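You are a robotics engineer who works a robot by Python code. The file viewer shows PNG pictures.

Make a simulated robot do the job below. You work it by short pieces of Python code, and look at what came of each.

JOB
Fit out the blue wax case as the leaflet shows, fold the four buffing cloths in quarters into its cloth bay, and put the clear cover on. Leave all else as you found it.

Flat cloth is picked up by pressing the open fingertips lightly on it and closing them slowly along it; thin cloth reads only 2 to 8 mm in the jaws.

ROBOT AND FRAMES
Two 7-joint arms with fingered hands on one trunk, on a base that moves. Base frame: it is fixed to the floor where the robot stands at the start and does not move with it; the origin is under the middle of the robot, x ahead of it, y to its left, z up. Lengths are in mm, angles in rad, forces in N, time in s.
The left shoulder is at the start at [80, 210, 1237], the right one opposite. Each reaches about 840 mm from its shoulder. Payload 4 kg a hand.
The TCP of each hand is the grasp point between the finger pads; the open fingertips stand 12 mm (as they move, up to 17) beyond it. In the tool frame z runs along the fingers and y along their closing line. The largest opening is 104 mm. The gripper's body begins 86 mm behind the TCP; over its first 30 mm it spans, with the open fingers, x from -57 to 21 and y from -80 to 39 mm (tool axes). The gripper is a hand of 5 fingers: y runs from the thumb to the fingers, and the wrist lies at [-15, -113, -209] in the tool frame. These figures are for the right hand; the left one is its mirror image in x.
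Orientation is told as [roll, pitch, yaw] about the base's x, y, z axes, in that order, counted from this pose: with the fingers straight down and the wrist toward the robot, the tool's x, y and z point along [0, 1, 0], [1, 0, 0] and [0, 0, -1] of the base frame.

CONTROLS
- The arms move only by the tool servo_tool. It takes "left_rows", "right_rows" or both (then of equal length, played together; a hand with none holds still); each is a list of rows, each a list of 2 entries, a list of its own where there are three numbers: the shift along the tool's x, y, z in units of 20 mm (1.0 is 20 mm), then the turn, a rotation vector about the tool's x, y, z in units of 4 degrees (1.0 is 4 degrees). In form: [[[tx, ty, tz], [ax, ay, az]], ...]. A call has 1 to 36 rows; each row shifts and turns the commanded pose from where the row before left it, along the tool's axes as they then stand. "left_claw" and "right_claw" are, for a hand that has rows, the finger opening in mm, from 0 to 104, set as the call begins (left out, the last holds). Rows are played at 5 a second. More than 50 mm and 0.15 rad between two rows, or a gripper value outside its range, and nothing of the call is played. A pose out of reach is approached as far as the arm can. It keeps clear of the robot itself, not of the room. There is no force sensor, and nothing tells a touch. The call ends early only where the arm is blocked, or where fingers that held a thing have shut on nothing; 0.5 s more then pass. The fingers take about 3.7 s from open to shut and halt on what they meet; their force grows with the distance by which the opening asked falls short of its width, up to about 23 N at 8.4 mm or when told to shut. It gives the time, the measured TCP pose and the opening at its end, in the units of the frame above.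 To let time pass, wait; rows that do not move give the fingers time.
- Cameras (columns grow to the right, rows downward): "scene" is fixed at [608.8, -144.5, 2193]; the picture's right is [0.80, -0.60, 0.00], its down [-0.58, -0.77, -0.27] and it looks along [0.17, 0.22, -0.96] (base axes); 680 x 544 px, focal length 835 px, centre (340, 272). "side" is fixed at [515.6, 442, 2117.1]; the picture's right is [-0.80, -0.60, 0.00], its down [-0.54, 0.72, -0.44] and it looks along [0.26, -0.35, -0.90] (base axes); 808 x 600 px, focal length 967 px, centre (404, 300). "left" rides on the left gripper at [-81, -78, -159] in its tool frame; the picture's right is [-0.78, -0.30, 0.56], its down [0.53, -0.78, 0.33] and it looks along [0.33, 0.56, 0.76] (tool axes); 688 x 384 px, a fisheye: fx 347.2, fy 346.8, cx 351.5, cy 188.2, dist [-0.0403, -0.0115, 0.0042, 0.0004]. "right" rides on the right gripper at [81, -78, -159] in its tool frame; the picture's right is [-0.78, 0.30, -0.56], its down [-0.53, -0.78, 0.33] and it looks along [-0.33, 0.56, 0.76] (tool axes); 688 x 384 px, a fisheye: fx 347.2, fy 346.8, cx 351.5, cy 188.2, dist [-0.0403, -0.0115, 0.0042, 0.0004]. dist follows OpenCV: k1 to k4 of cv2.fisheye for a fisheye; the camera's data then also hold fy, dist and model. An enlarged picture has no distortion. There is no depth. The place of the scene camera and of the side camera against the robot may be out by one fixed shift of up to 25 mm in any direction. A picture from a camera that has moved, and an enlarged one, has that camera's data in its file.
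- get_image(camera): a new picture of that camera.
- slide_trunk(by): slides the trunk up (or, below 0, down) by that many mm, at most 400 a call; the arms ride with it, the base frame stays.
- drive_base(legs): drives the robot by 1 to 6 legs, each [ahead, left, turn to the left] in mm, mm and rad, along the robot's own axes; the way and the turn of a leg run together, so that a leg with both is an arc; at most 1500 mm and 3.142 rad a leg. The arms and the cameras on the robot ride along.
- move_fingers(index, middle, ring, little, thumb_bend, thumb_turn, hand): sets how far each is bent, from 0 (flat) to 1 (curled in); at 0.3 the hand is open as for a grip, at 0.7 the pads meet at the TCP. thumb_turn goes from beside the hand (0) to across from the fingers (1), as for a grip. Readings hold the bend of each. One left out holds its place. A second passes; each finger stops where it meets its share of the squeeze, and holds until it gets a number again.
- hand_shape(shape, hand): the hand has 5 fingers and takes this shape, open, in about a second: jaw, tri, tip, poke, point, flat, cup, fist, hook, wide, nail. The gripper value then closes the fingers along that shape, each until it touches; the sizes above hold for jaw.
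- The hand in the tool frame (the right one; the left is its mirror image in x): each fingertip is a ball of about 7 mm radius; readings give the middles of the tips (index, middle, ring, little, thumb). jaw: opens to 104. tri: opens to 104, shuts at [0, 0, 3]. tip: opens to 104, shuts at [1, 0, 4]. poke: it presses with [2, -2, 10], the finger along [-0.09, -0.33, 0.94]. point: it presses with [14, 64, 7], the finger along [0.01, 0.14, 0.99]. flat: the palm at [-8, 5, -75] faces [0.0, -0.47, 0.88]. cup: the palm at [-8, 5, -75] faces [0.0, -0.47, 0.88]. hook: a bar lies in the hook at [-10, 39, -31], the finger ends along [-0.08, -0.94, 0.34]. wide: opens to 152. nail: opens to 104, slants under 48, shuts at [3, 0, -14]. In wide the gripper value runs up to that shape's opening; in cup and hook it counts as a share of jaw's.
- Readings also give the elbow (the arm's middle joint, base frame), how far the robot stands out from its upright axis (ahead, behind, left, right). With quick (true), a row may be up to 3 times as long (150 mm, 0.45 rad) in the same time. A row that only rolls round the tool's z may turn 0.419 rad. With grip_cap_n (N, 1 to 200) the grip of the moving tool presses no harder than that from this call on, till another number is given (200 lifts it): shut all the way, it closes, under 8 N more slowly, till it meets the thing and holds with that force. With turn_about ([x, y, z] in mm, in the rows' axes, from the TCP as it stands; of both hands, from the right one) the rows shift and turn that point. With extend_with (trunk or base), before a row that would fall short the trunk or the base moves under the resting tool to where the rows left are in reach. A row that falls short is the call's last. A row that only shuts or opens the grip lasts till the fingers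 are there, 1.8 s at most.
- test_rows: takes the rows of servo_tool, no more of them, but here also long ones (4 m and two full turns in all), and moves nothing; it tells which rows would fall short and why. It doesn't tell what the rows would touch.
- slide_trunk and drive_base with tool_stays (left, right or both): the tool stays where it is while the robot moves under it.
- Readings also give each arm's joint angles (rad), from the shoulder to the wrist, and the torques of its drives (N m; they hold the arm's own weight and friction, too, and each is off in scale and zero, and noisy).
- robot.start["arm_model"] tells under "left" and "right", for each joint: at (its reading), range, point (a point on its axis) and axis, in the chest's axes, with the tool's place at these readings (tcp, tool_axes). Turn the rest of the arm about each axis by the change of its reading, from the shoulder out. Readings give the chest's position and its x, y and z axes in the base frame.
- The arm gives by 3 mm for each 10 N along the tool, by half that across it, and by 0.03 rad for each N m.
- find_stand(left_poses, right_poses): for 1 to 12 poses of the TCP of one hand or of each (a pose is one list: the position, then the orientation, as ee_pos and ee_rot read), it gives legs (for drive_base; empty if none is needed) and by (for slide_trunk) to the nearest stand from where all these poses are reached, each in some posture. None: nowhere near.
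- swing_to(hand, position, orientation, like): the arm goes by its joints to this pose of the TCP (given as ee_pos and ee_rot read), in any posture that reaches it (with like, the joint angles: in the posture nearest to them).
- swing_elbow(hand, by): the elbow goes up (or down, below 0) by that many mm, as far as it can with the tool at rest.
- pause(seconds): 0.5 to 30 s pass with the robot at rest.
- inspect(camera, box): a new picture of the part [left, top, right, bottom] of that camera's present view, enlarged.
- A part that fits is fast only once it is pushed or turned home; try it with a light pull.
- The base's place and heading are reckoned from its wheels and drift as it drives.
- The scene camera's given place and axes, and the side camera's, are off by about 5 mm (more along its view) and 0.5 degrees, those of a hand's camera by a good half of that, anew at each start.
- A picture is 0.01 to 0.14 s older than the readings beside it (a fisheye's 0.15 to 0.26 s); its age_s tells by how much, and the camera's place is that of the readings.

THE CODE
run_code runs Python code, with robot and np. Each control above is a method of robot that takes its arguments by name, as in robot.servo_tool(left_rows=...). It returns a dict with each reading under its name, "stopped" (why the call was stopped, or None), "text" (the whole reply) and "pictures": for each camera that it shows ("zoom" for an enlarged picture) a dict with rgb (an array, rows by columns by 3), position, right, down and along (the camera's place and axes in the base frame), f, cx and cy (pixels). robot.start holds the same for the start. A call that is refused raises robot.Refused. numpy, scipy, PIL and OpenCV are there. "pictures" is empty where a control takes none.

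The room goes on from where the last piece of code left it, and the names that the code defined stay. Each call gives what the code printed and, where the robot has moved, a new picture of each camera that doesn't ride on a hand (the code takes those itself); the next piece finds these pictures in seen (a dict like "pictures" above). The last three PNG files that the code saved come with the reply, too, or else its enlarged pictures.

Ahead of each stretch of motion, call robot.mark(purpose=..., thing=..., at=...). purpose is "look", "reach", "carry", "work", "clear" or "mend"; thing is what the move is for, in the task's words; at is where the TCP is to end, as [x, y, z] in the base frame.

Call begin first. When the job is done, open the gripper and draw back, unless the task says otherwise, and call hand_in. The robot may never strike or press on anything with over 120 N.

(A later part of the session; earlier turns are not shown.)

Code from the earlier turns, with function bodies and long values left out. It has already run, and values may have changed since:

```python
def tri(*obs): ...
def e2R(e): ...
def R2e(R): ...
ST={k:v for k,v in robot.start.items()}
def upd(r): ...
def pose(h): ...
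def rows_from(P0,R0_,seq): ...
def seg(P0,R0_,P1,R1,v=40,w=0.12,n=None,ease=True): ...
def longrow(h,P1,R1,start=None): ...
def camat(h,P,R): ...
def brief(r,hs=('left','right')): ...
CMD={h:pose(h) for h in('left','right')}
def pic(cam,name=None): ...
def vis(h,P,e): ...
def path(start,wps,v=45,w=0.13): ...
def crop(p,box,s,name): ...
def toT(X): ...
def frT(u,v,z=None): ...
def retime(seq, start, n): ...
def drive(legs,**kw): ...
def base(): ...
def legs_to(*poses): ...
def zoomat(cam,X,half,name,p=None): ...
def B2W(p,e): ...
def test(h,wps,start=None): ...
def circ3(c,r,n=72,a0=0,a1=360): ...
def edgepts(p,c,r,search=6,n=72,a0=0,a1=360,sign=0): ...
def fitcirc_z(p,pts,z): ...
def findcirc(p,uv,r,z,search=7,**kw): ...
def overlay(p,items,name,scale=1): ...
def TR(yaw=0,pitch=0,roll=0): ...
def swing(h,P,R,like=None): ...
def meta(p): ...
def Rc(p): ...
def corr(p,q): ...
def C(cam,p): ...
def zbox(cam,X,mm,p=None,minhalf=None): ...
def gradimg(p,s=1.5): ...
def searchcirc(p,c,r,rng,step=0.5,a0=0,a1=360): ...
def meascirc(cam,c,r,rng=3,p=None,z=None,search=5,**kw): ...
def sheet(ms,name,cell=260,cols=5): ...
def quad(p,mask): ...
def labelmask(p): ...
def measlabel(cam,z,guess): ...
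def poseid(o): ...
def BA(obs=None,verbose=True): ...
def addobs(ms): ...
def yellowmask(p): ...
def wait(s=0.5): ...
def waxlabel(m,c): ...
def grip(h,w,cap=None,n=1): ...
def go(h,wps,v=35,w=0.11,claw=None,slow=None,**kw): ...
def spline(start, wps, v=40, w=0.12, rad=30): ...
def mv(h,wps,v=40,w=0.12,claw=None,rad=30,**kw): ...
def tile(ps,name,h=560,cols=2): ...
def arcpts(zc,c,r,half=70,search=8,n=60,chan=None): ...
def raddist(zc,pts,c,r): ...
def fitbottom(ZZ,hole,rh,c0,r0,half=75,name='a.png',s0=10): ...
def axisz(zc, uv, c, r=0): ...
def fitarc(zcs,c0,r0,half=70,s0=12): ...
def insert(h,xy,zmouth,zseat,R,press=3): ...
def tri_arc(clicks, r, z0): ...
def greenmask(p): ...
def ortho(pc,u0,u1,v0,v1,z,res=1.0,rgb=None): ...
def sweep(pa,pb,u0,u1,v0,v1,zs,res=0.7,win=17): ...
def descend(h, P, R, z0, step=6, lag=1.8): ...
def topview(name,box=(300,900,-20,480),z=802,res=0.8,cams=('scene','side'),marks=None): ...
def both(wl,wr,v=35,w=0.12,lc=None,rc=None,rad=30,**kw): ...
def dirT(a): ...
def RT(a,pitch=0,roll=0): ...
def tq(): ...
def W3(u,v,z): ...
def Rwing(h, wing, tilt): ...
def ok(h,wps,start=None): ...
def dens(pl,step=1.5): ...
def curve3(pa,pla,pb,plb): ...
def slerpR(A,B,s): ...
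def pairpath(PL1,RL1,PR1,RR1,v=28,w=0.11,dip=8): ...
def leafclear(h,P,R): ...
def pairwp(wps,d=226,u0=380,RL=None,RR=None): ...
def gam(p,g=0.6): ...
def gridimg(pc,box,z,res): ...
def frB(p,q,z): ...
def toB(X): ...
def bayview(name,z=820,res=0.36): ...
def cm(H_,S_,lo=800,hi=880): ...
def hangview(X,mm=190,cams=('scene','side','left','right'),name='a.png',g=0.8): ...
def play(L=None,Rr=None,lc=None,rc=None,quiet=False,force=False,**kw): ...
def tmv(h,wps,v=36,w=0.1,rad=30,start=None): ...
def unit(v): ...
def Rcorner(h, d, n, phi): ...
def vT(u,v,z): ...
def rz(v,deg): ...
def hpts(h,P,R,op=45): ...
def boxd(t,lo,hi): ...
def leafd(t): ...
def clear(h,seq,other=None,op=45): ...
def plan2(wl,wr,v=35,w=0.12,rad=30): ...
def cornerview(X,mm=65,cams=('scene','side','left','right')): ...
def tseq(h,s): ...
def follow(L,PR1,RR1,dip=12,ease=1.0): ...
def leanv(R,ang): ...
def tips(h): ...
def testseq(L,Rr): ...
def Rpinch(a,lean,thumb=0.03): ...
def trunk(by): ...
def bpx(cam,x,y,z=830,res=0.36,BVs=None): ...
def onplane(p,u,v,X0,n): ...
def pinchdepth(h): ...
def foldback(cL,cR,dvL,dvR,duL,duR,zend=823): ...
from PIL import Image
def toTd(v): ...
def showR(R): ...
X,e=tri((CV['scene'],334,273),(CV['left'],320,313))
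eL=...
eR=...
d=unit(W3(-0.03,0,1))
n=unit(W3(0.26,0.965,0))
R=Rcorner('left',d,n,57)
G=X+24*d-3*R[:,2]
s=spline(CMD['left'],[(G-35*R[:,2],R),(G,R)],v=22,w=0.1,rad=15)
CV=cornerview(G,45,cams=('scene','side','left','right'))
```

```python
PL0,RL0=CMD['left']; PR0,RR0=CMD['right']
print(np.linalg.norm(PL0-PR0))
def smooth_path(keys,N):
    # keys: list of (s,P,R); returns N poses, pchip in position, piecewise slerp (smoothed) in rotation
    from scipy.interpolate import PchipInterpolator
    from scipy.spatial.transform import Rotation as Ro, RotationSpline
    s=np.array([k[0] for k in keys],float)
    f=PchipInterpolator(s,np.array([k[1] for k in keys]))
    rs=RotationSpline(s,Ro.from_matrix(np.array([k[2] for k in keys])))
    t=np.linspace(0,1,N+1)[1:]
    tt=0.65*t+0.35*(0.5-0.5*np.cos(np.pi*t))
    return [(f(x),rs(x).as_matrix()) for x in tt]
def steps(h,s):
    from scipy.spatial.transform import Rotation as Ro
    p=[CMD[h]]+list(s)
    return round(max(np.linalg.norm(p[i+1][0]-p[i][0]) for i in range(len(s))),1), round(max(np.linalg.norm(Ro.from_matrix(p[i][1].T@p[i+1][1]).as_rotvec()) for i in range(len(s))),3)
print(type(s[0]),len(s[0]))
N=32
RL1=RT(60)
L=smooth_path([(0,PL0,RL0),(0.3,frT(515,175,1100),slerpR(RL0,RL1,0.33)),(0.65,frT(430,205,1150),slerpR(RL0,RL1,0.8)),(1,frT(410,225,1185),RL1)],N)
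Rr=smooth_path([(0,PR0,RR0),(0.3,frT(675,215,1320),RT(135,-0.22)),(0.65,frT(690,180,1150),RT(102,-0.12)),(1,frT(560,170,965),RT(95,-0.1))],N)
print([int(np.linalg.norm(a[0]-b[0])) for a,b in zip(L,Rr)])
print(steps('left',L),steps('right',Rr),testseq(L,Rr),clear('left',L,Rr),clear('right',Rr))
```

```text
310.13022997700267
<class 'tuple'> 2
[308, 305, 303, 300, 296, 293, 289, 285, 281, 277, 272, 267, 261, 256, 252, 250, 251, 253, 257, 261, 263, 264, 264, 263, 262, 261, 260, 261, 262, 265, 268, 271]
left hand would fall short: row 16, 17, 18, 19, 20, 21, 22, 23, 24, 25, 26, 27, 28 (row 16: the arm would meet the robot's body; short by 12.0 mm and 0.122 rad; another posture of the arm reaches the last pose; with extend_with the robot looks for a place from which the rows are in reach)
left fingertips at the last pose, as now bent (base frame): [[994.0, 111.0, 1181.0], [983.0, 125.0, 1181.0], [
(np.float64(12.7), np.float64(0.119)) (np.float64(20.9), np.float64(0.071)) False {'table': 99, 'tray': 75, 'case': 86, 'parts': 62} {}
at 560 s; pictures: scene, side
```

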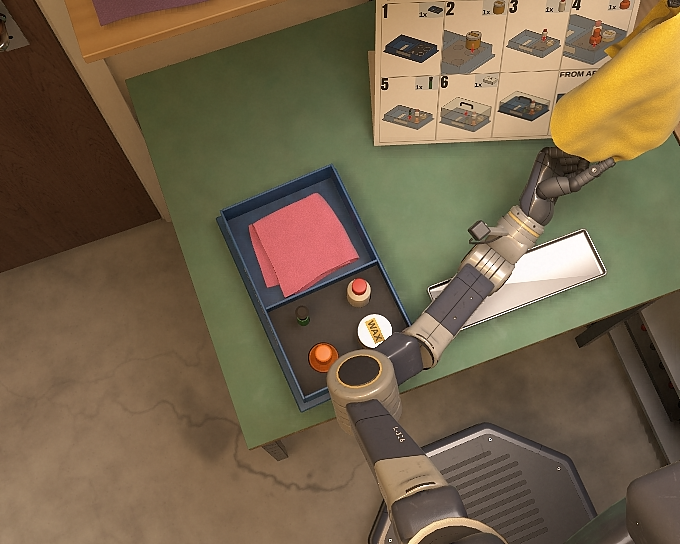

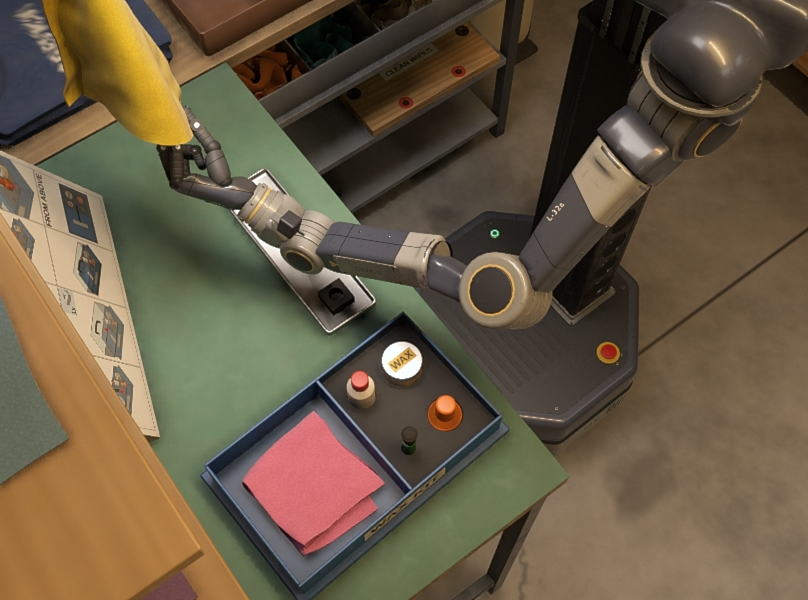

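```python
print(ST['left'].keys() if isinstance(ST,dict) and 'left' in ST else list(ST.keys()) if isinstance(ST,dict) else type(ST))
for keys in [
 [(0,PL0,RL0),(0.3,frT(490,180,1070),slerpR(RL0,RL1,0.25)),(0.65,frT(410,215,1080),slerpR(RL0,RL1,0.75)),(1,frT(410,225,1185),RL1)],
 [(0,PL0,RL0),(0.35,frT(450,165,1080),slerpR(RL0,RL1,0.22)),(0.68,frT(400,200,1130),slerpR(RL0,RL1,0.66)),(1,frT(410,225,1185),RL1)],
 [(0,PL0,RL0),(0.3,frT(510,220,1100),slerpR(RL0,RL1,0.33)),(0.65,frT(430,255,1140),slerpR(RL0,RL1,0.8)),(1,frT(410,240,1185),RL1)],
 ]:
    L=smooth_path(keys,N); print(tseq('left',L),steps('left',L))
```

```text
['stopped', 'text', 't', 'left_ee_pos', 'left_ee_rot', 'left_grip_width', 'left_shape', 'left_bend', 'left_fingertips', 'left_joint angles', 'left_joint torques', 'left_elbow', 'right_ee_pos', 'right_ee_rot', 'right_grip_width', 'right_shape', 'right_bend', 'right_fingertips', 'right_joint angles', 'right_joint torques', 'right_elbow', 'trunk travel left (down, up)', 'robot x, y, heading', 'stands out', 'chest position', 'chest axes', 'pictures', 'arm_model', "left joints allow a turn about the tool's z of", "right joints allow a turn about the tool's z of", 'taken', 'cut short', 'right hand out of reach, approached as far as the arm can', 'stopped in row 5 (left hand)']
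row 19, 20, 21, 22, 23, 24, 25, 26, 27, 28, 29, 30, 31, 32 (row 19: the arm would meet the robot's body; short by 5.0 mm a (np.float64(14.3), np.float64(0.128))
row 20, 21, 22, 23, 24, 25, 26, 27, 28, 29, 30, 31, 32 (row 20: the arm would meet the robot's body; short by 4.0 mm and 0 (np.float64(17.3), np.float64(0.118))
row 17, 18, 19, 20, 21, 22, 23, 24, 25, 26, 27, 28, 29, 30, 31, 32 (row 17: the arm would meet the robot's body; short by  (np.float64(12.8), np.float64(0.119))
at 560 s; pictures: scene, side
```

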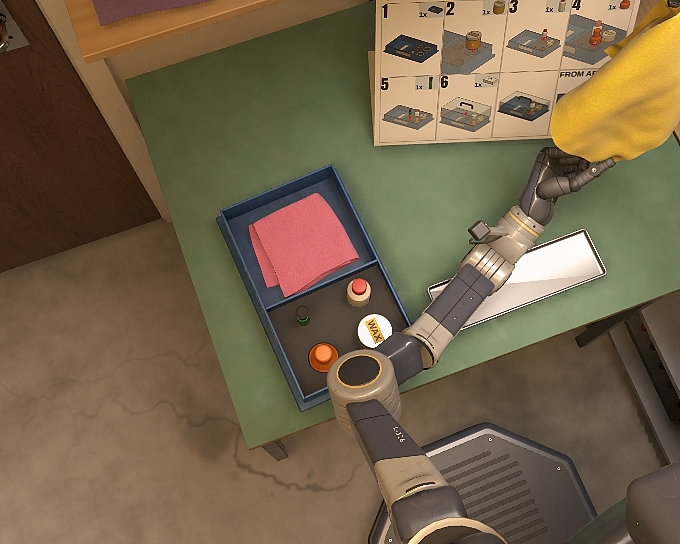

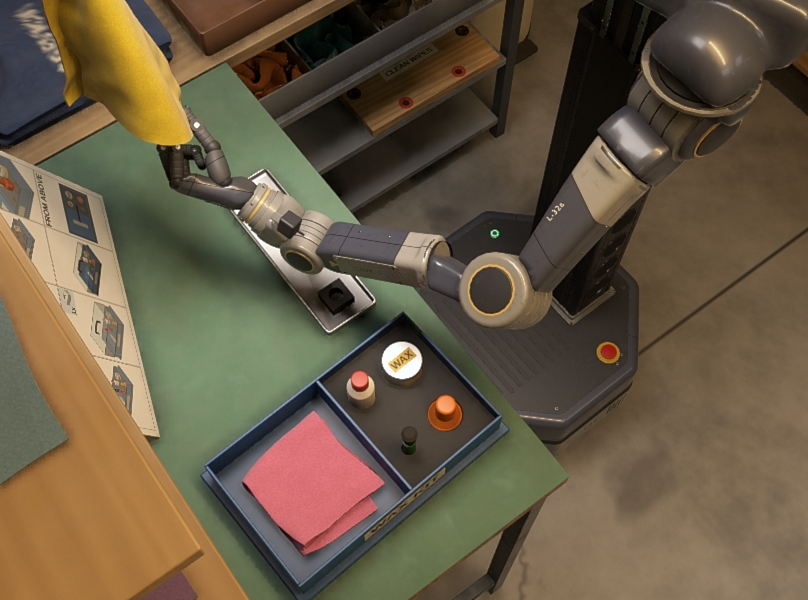

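```python
print(toT(np.array(ST['left_elbow'])), ST['left_joint angles'])
print([j['range'] for j in robot.start['arm_model']['left']['joints']] if 'joints' in robot.start['arm_model']['left'] else robot.start['arm_model']['left'].keys())
for RL1_,mid in [(RT(60),RT(70,-0.6,0)),(RT(60,-0.3),None),(RT(40,-0.3),None),(RT(80,-0.3),None),(RT(20,-0.3),None)]:
    Rm=slerpR(RL0,RL1_,0.75) if mid is None else mid
    keys=[(0,PL0,RL0),(0.3,frT(500,175,1095),slerpR(RL0,Rm,0.4)),(0.65,frT(420,205,1150),Rm),(1,frT(410,225,1185),RL1_)]
    L=smooth_path(keys,N); print(tseq('left',L),steps('left',L))
```

```text
[ 187.83  -16.87 1053.  ] [-0.108, 0.916, -1.536, 0.866, 0.96, 0.862, 2.025]
dict_keys(['at', 'range', 'point', 'axis', 'slides', 'tcp', 'tool_axes'])
ok (np.float64(13.3), np.float64(0.164))
row 18, 19, 20, 21, 22, 23, 24, 25, 26, 27 (row 18: the arm would meet the robot's body; short by 10.0 mm and 0.105 rad; a (np.float64(13.3), np.float64(0.111))
row 23, 24, 25, 26, 27 (row 23: the arm would meet the robot's body; short by 5.0 mm and 0.052 rad; another posture of the (np.float64(13.3), np.float64(0.11))
ok (np.float64(13.3), np.float64(0.113))
ok (np.float64(13.3), np.float64(0.111))
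at 560 s; pictures: scene, side
```

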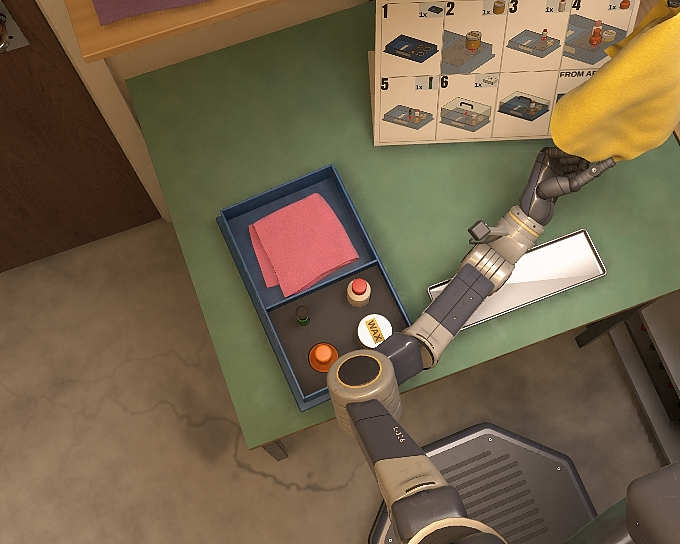

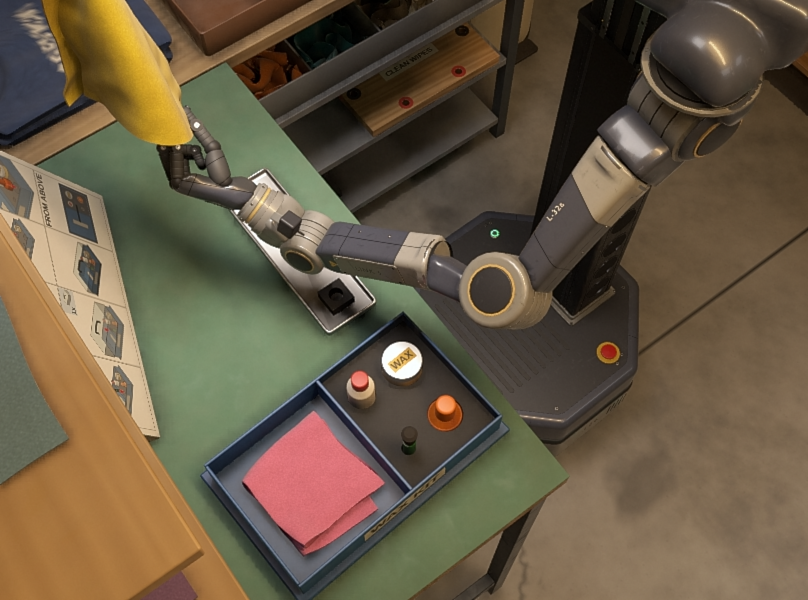

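```python
N=36
RL1=RT(55,-0.05); Rm=RT(68,-0.55)
L=smooth_path([(0,PL0,RL0),(0.3,frT(505,175,1095),slerpR(RL0,Rm,0.4)),(0.68,frT(425,205,1150),Rm),(1,frT(410,225,1188),RL1)],N)
Rr=smooth_path([(0,PR0,RR0),(0.3,frT(675,215,1320),RT(135,-0.22)),(0.66,frT(690,180,1150),RT(102,-0.12)),(1,frT(560,170,965),RT(95,-0.1))],N)
print([int(np.linalg.norm(a[0]-b[0])) for a,b in zip(L,Rr)])
okk=testseq(L,Rr)
print(steps('left',L),steps('right',Rr),okk,clear('left',L,Rr),clear('right',Rr))
if okk and steps('left',L)[1]<0.15:
    robot.mark(purpose="carry",thing="yellow buffing cloth",at=[float(x) for x in frT(410,225,1188)])
    r=play(L,Rr)
    print(toT(np.array(ST['left_elbow'])))
    HV,ims=hangview(frT(480,200,1060),200)
    Image.fromarray(ims[0]).save('a.png');Image.fromarray(ims[1]).save('b.png');Image.fromarray(ims[3]).save('c.png')
```

```text
[308, 307, 305, 303, 301, 299, 297, 295, 293, 290, 287, 284, 280, 275, 270, 265, 261, 258, 257, 257, 259, 261, 264, 266, 266, 265, 263, 262, 260, 260, 260, 261, 263, 266, 270, 274]
(np.float64(11.4), np.float64(0.136)) (np.float64(19.0), np.float64(0.061)) True {'table': 98, 'tray': 74, 'case': 85, 'parts': 60, 'hand': 107} {}
t 568.0 stopped: None
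  left [ 986.8  116.4 1187.1] [-0.004, -0.054, 0.675] grip 0.0
  right [1116.4   21.7  965.1] [0.002, -0.101, 1.372] grip 0.0
[  63.75   10.86 1294.9 ]
at 568 s; pictures: scene, side, a.png, b.png, c.png
```

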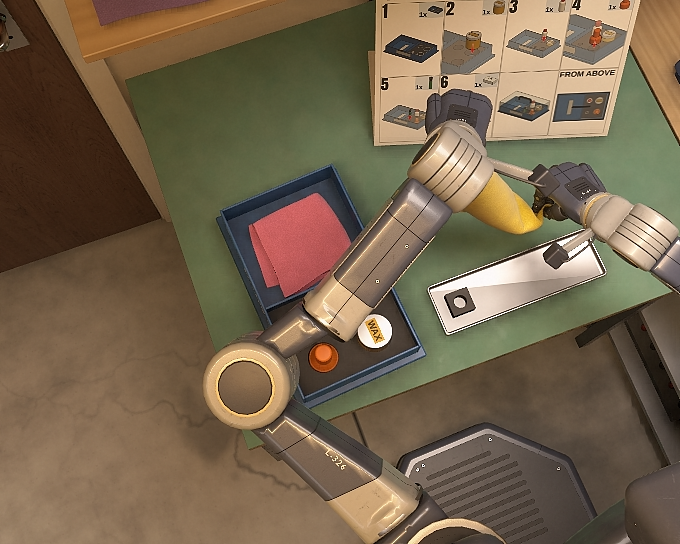

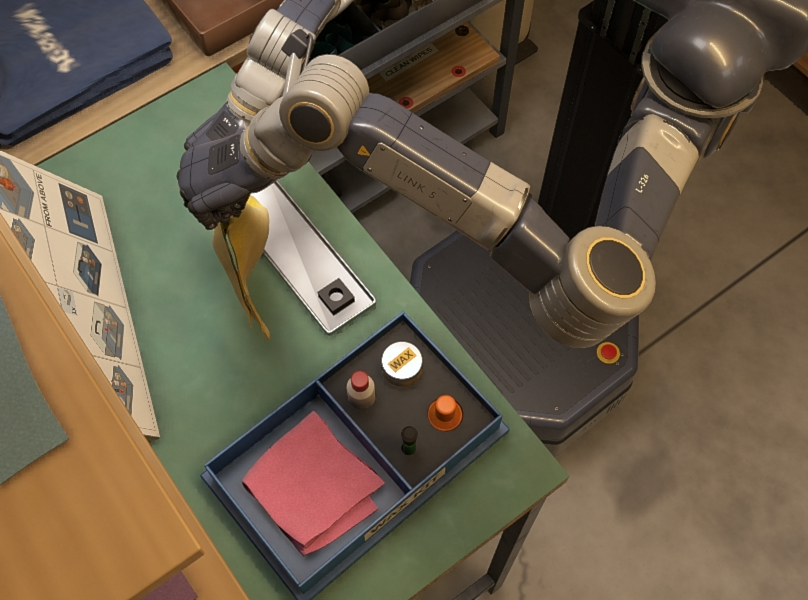

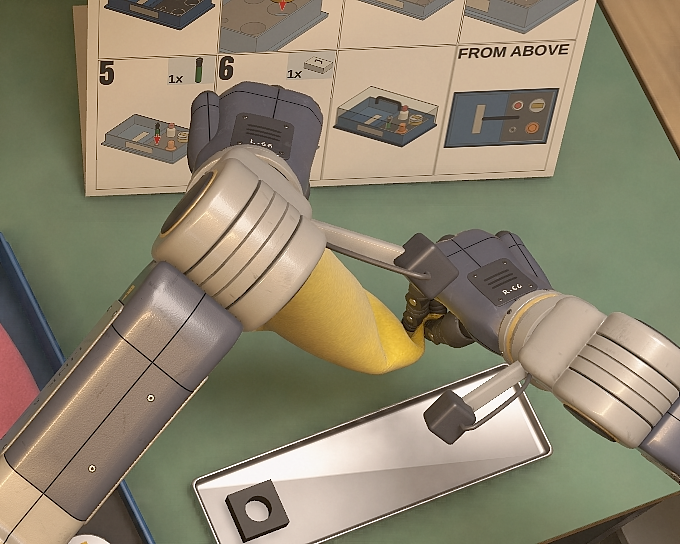

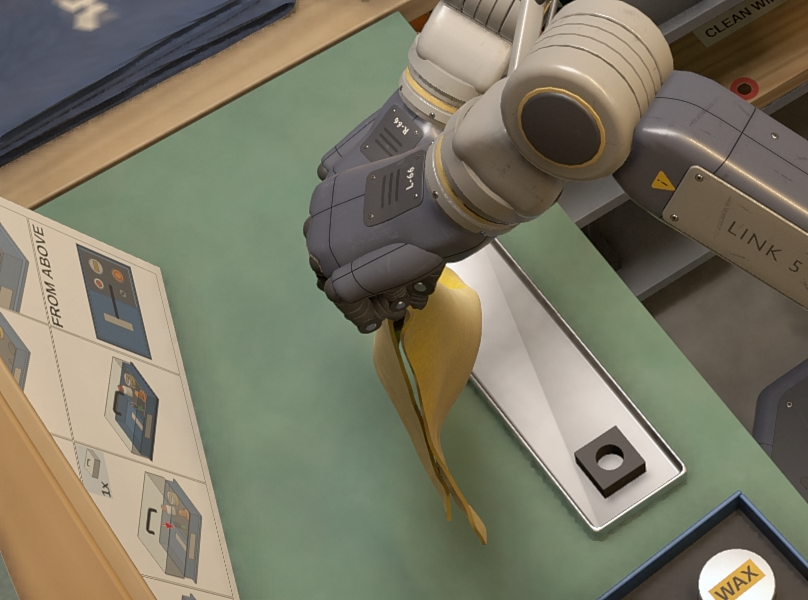

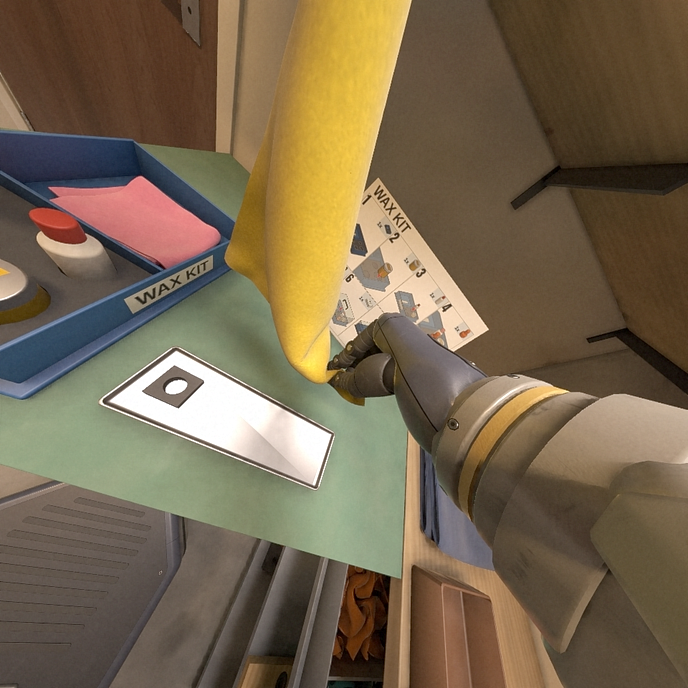

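```python
robot.mark(purpose="clear",thing="yellow buffing cloth",at=[float(x) for x in frT(540,172,945)])
r=mv('right',[(frT(540,172,945),RT(95,-0.1))],v=10,claw=44)
r=grip('right',44,n=1)
wait(1.0)
HV,ims=hangview(frT(450,210,1020),200)
Image.fromarray(ims[0]).save('a.png');Image.fromarray(ims[1]).save('b.png');Image.fromarray(ims[3]).save('c.png')
```

```text
t 569.6 stopped: None
  right [1097.8   29.3  945.1] [0.002, -0.101, 1.372] grip 44.8
t 569.9 None grip 44.8 [[8.3, 29.2, 4.2], [-7.7, 29.4, 3.9], [-23.7, -7.8, -55.1], [-35.9, -8.2, -61.8], [-0.1, -29.5, 3.2]]
at 571 s; pictures: scene, side, a.png, b.png, c.png
```

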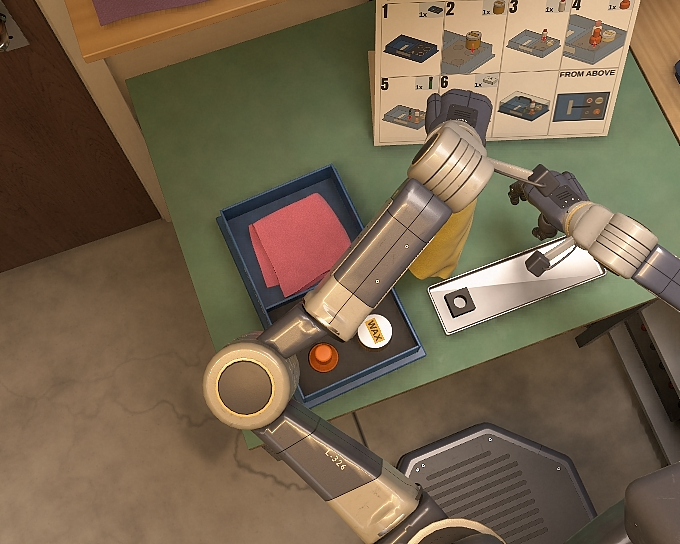

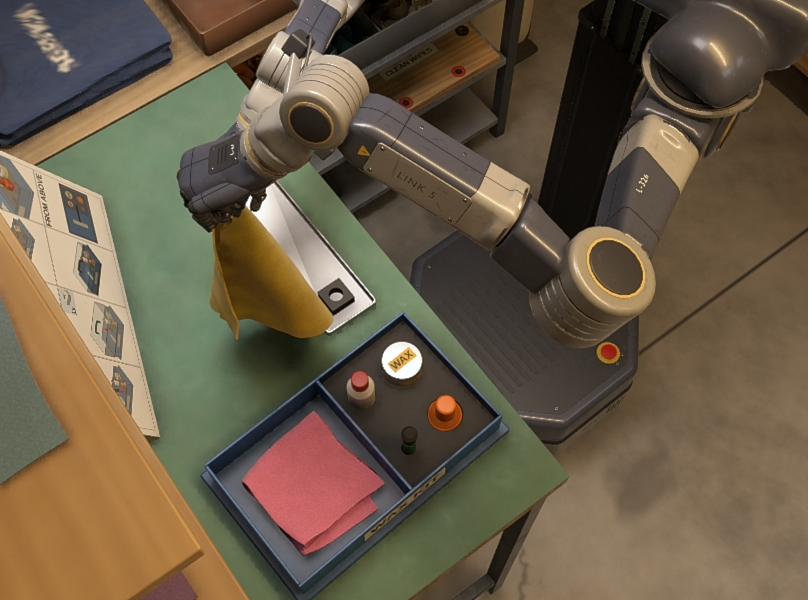

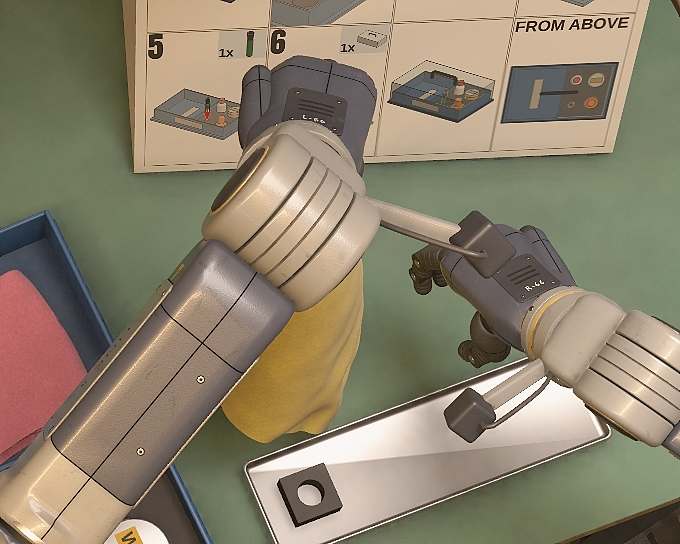

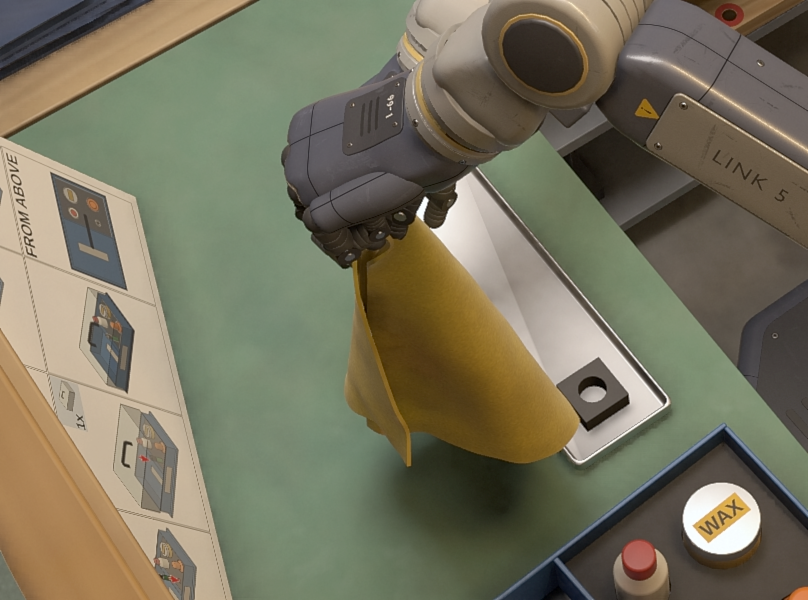

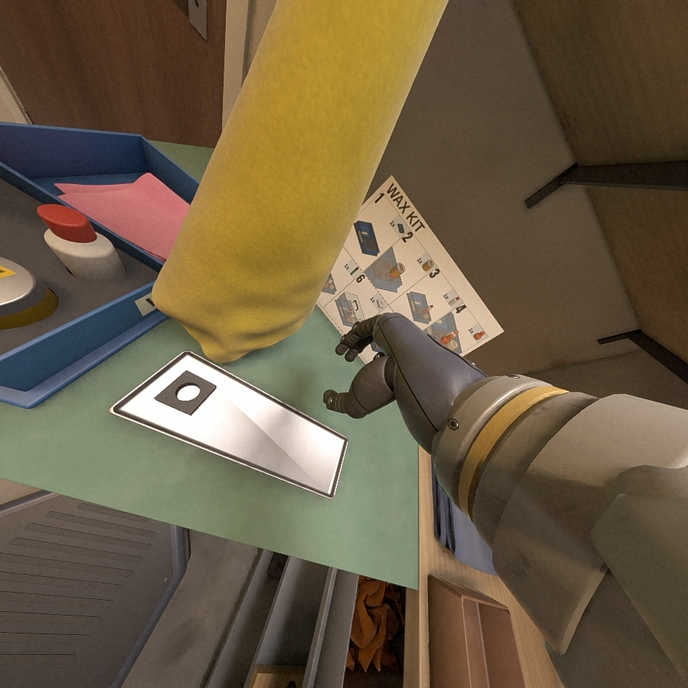

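```python
wait(1.0)
HV,ims=hangview(frT(400,230,1000),170)
Image.fromarray(ims[2]).save('c.png')
CV=cornerview(frT(405,228,1160),70)
```

```text
at 577 s; pictures: scene, side, c.png, a.png, b.png
```

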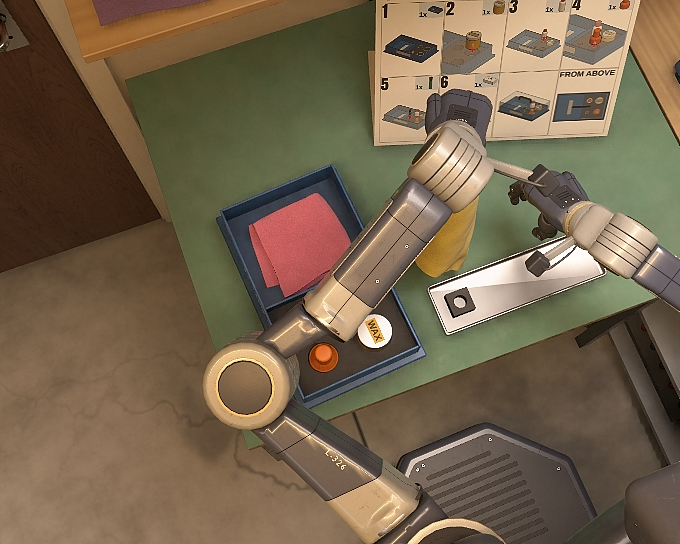

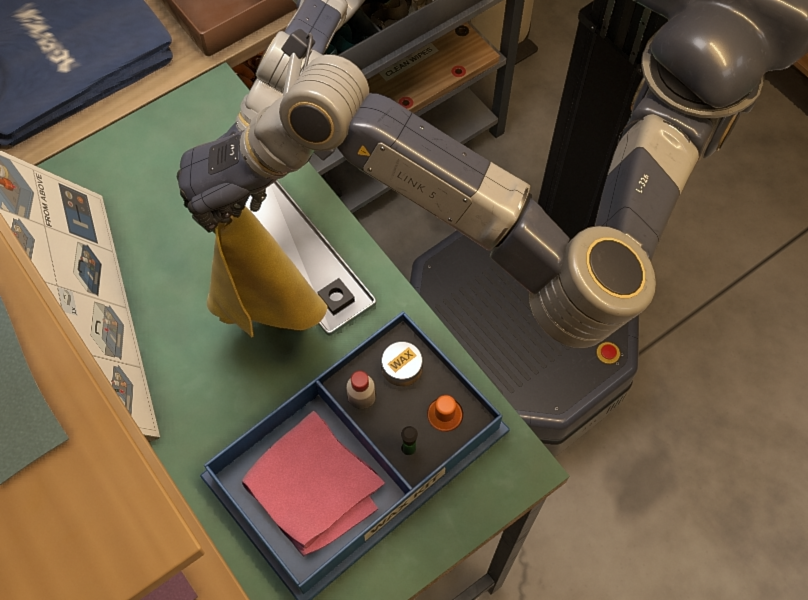

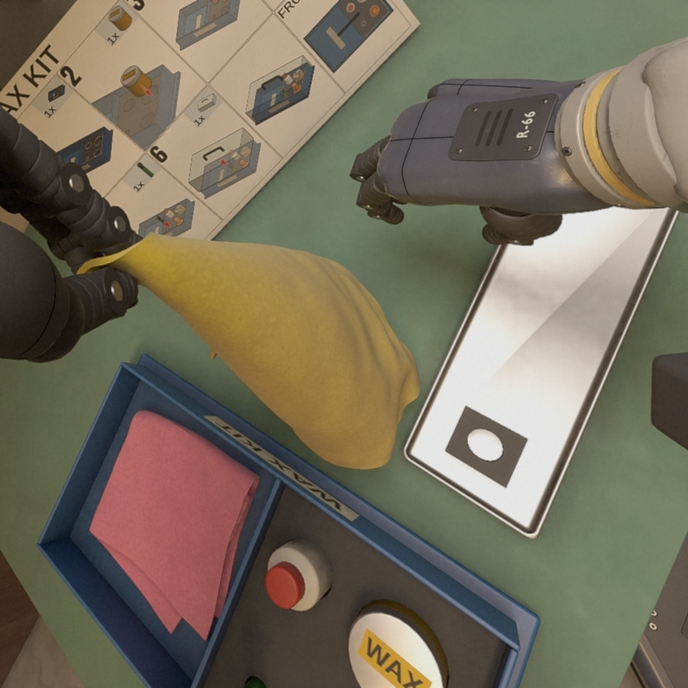

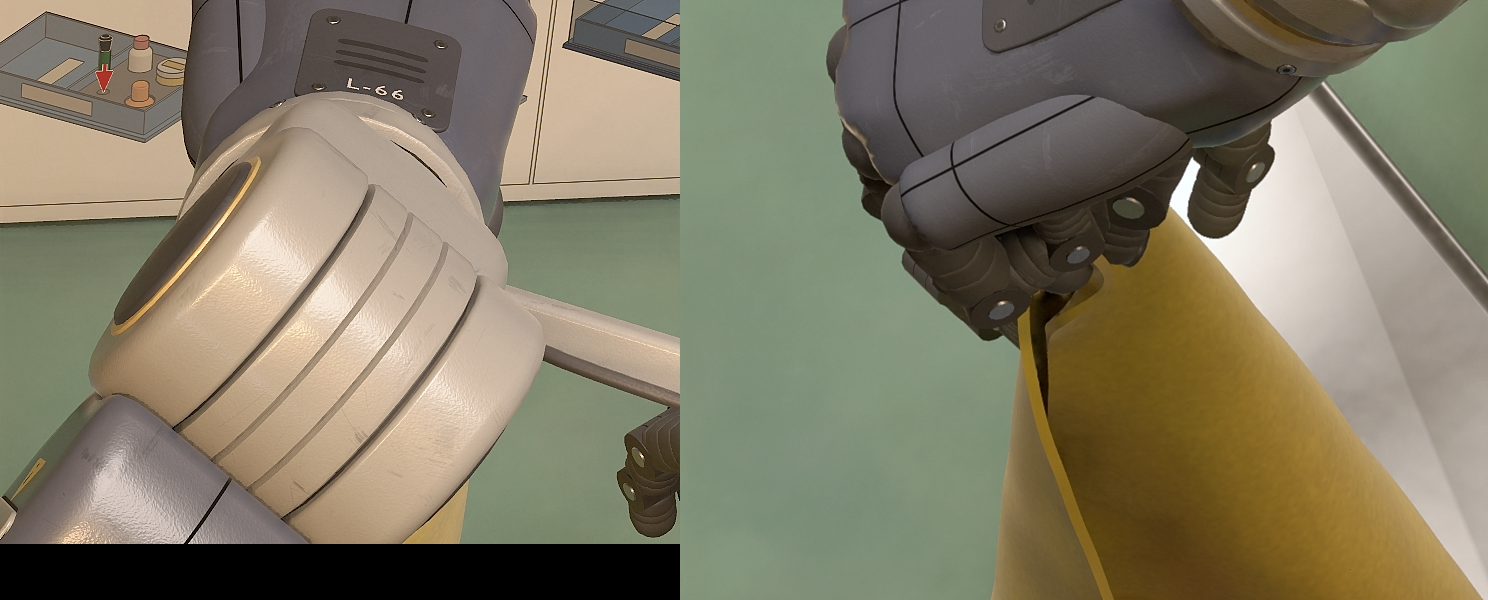

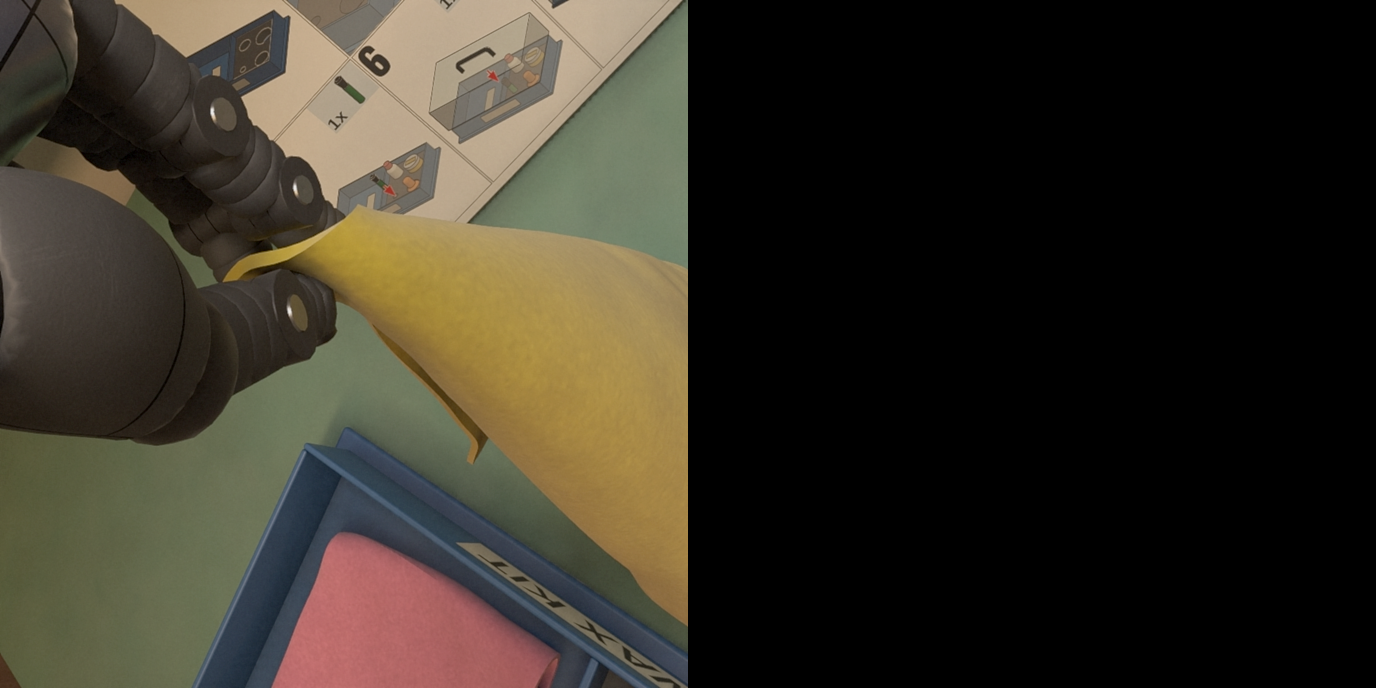

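```python
Image.fromarray(ims[1]).save('c.png')
ps=seen['side']
print(type(C), list(C.keys()) if isinstance(C,dict) else '')
p1=pic('side')
X,e=tri((p1,251,335),(CV['left'],472,462)); print(toT(X),e)
CV2=cornerview(X+np.array([0,0,30.]),90,cams=('scene','side','left','right'))
```

```text
<class 'function'> 
[ 371.55  250.63 1003.8 ] [9.27 9.27]
at 577 s; pictures: c.png, a.png, b.png
```

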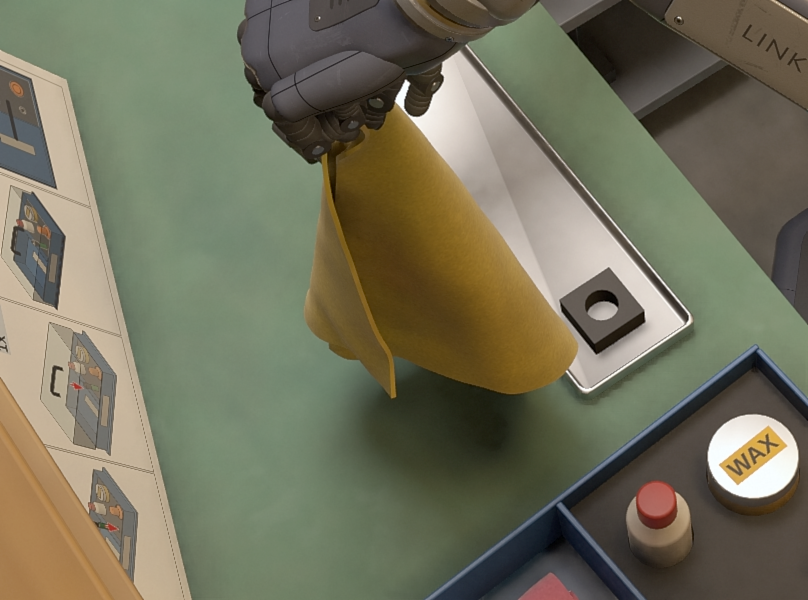

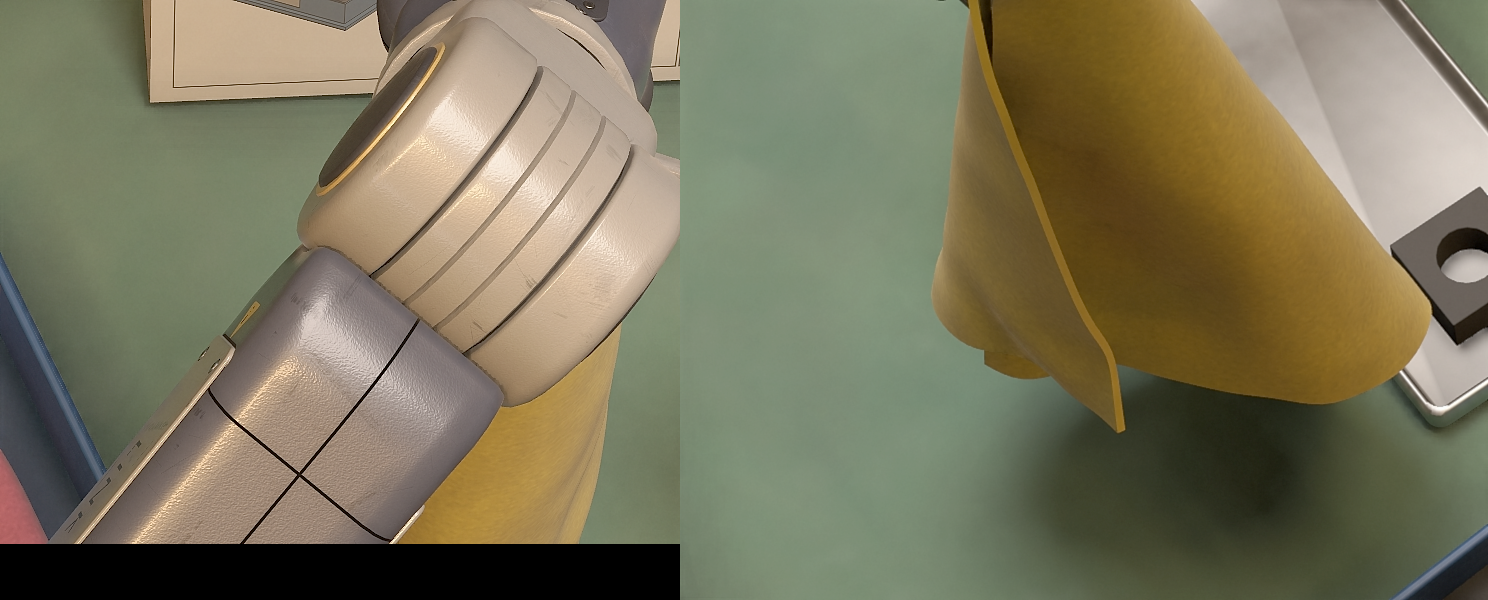

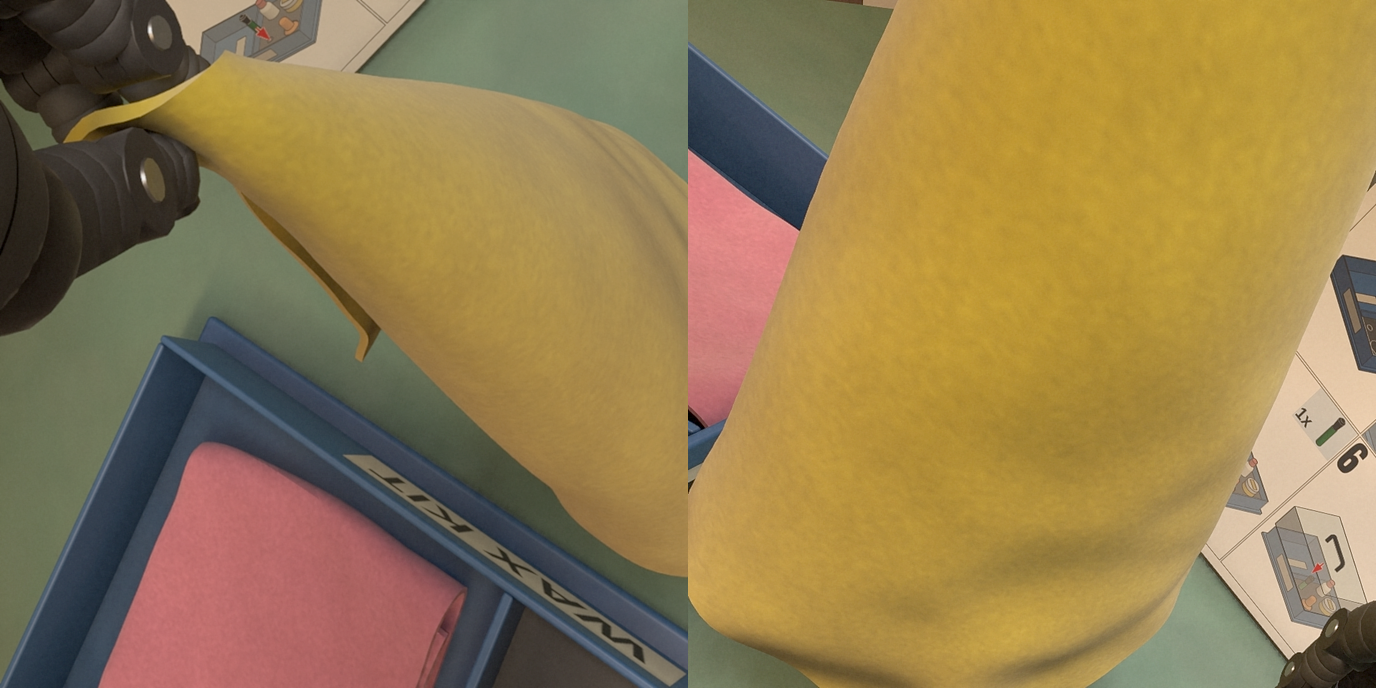

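```python
X,e=tri((CV2['side'],1122-680,431),(CV2['left'],360,360)); print(toT(X),e)
eU=curve3(CV2['side'],[(1122-680,431),(1117-680,380),(1108-680,350),(1085-680,310),(1055-680,245),(1020-680,160)],CV2['left'],[(360,360),(368,338),(355,315),(325,280),(290,245),(260,215),(245,197)])
for p_,er in eU: print(np.round(p_,1),np.round(er,1))
```

```text
[359.31 256.48 970.54] [0.06 0.06]
[359.3 256.5 970.5] 0.1
[367.4 250.6 986.7] 0.1
[372.4 248.9 997.5] 0.0
[ 378.7  249.8 1016.3] 0.0
[ 386.5  249.9 1047.6] 0.1
[ 395.1  249.1 1087.2] 0.1
at 577 s; pictures: none, as the robot has not moved
```

```python
for w_,t_ in [(45,-35),(30,-35),(15,-35),(30,-20)]:
    print(w_,t_)
    L,Rr=plan2([(frT(400,175,1205),Rwing('left',w_,t_))],[(frT(610,215,1020),Rwing('right',380,45))],v=25,w=0.1)
```

```text
45 -35
20 rows True L {} R {'tray': 106}
30 -35
22 rows True L {} R {'tray': 106}
15 -35
24 rows True L {'shelf': 109} R {'tray': 105}
30 -20
22 rows True L {} R {'tray': 106}
at 577 s; pictures: scene, side
```

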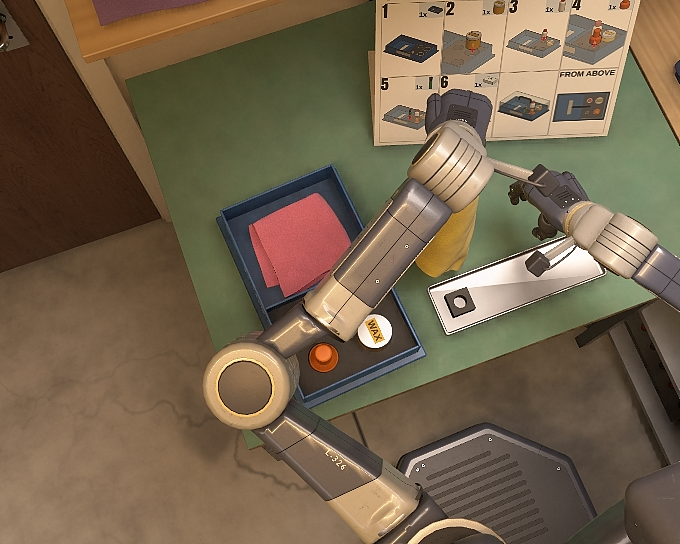

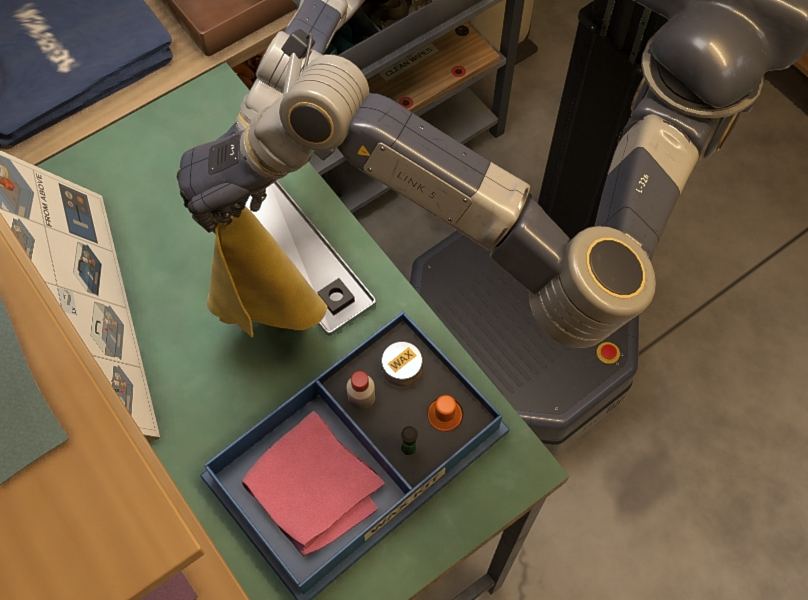

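```python
L,Rr=plan2([(frT(405,175,1208),Rwing('left',25,-35))],[(frT(615,215,1020),Rwing('right',380,45))],v=25,w=0.1)
robot.mark(purpose="carry",thing="yellow buffing cloth",at=[float(x) for x in frT(405,175,1208)])
r=play(L,Rr,rc=40)
wait(2.0)
HV,ims=hangview(frT(430,185,1020),180)
Image.fromarray(np.hstack([np.pad(ims[0],((0,56),(0,0),(0,0))),ims[1]])).save('a.png');Image.fromarray(np.hstack([ims[2],ims[3]])).save('b.png')
```

```text
23 rows True L {} R {'tray': 106}
t 582.1 stopped: None
  left [ 968.    69.4 1208.2] [0.609, 0.002, -1.422] grip 0.0
  right [1182.4   48.9 1020.3] [0.787, 0.002, 1.632] grip 40.7
at 584 s; pictures: scene, side, a.png, b.png
```

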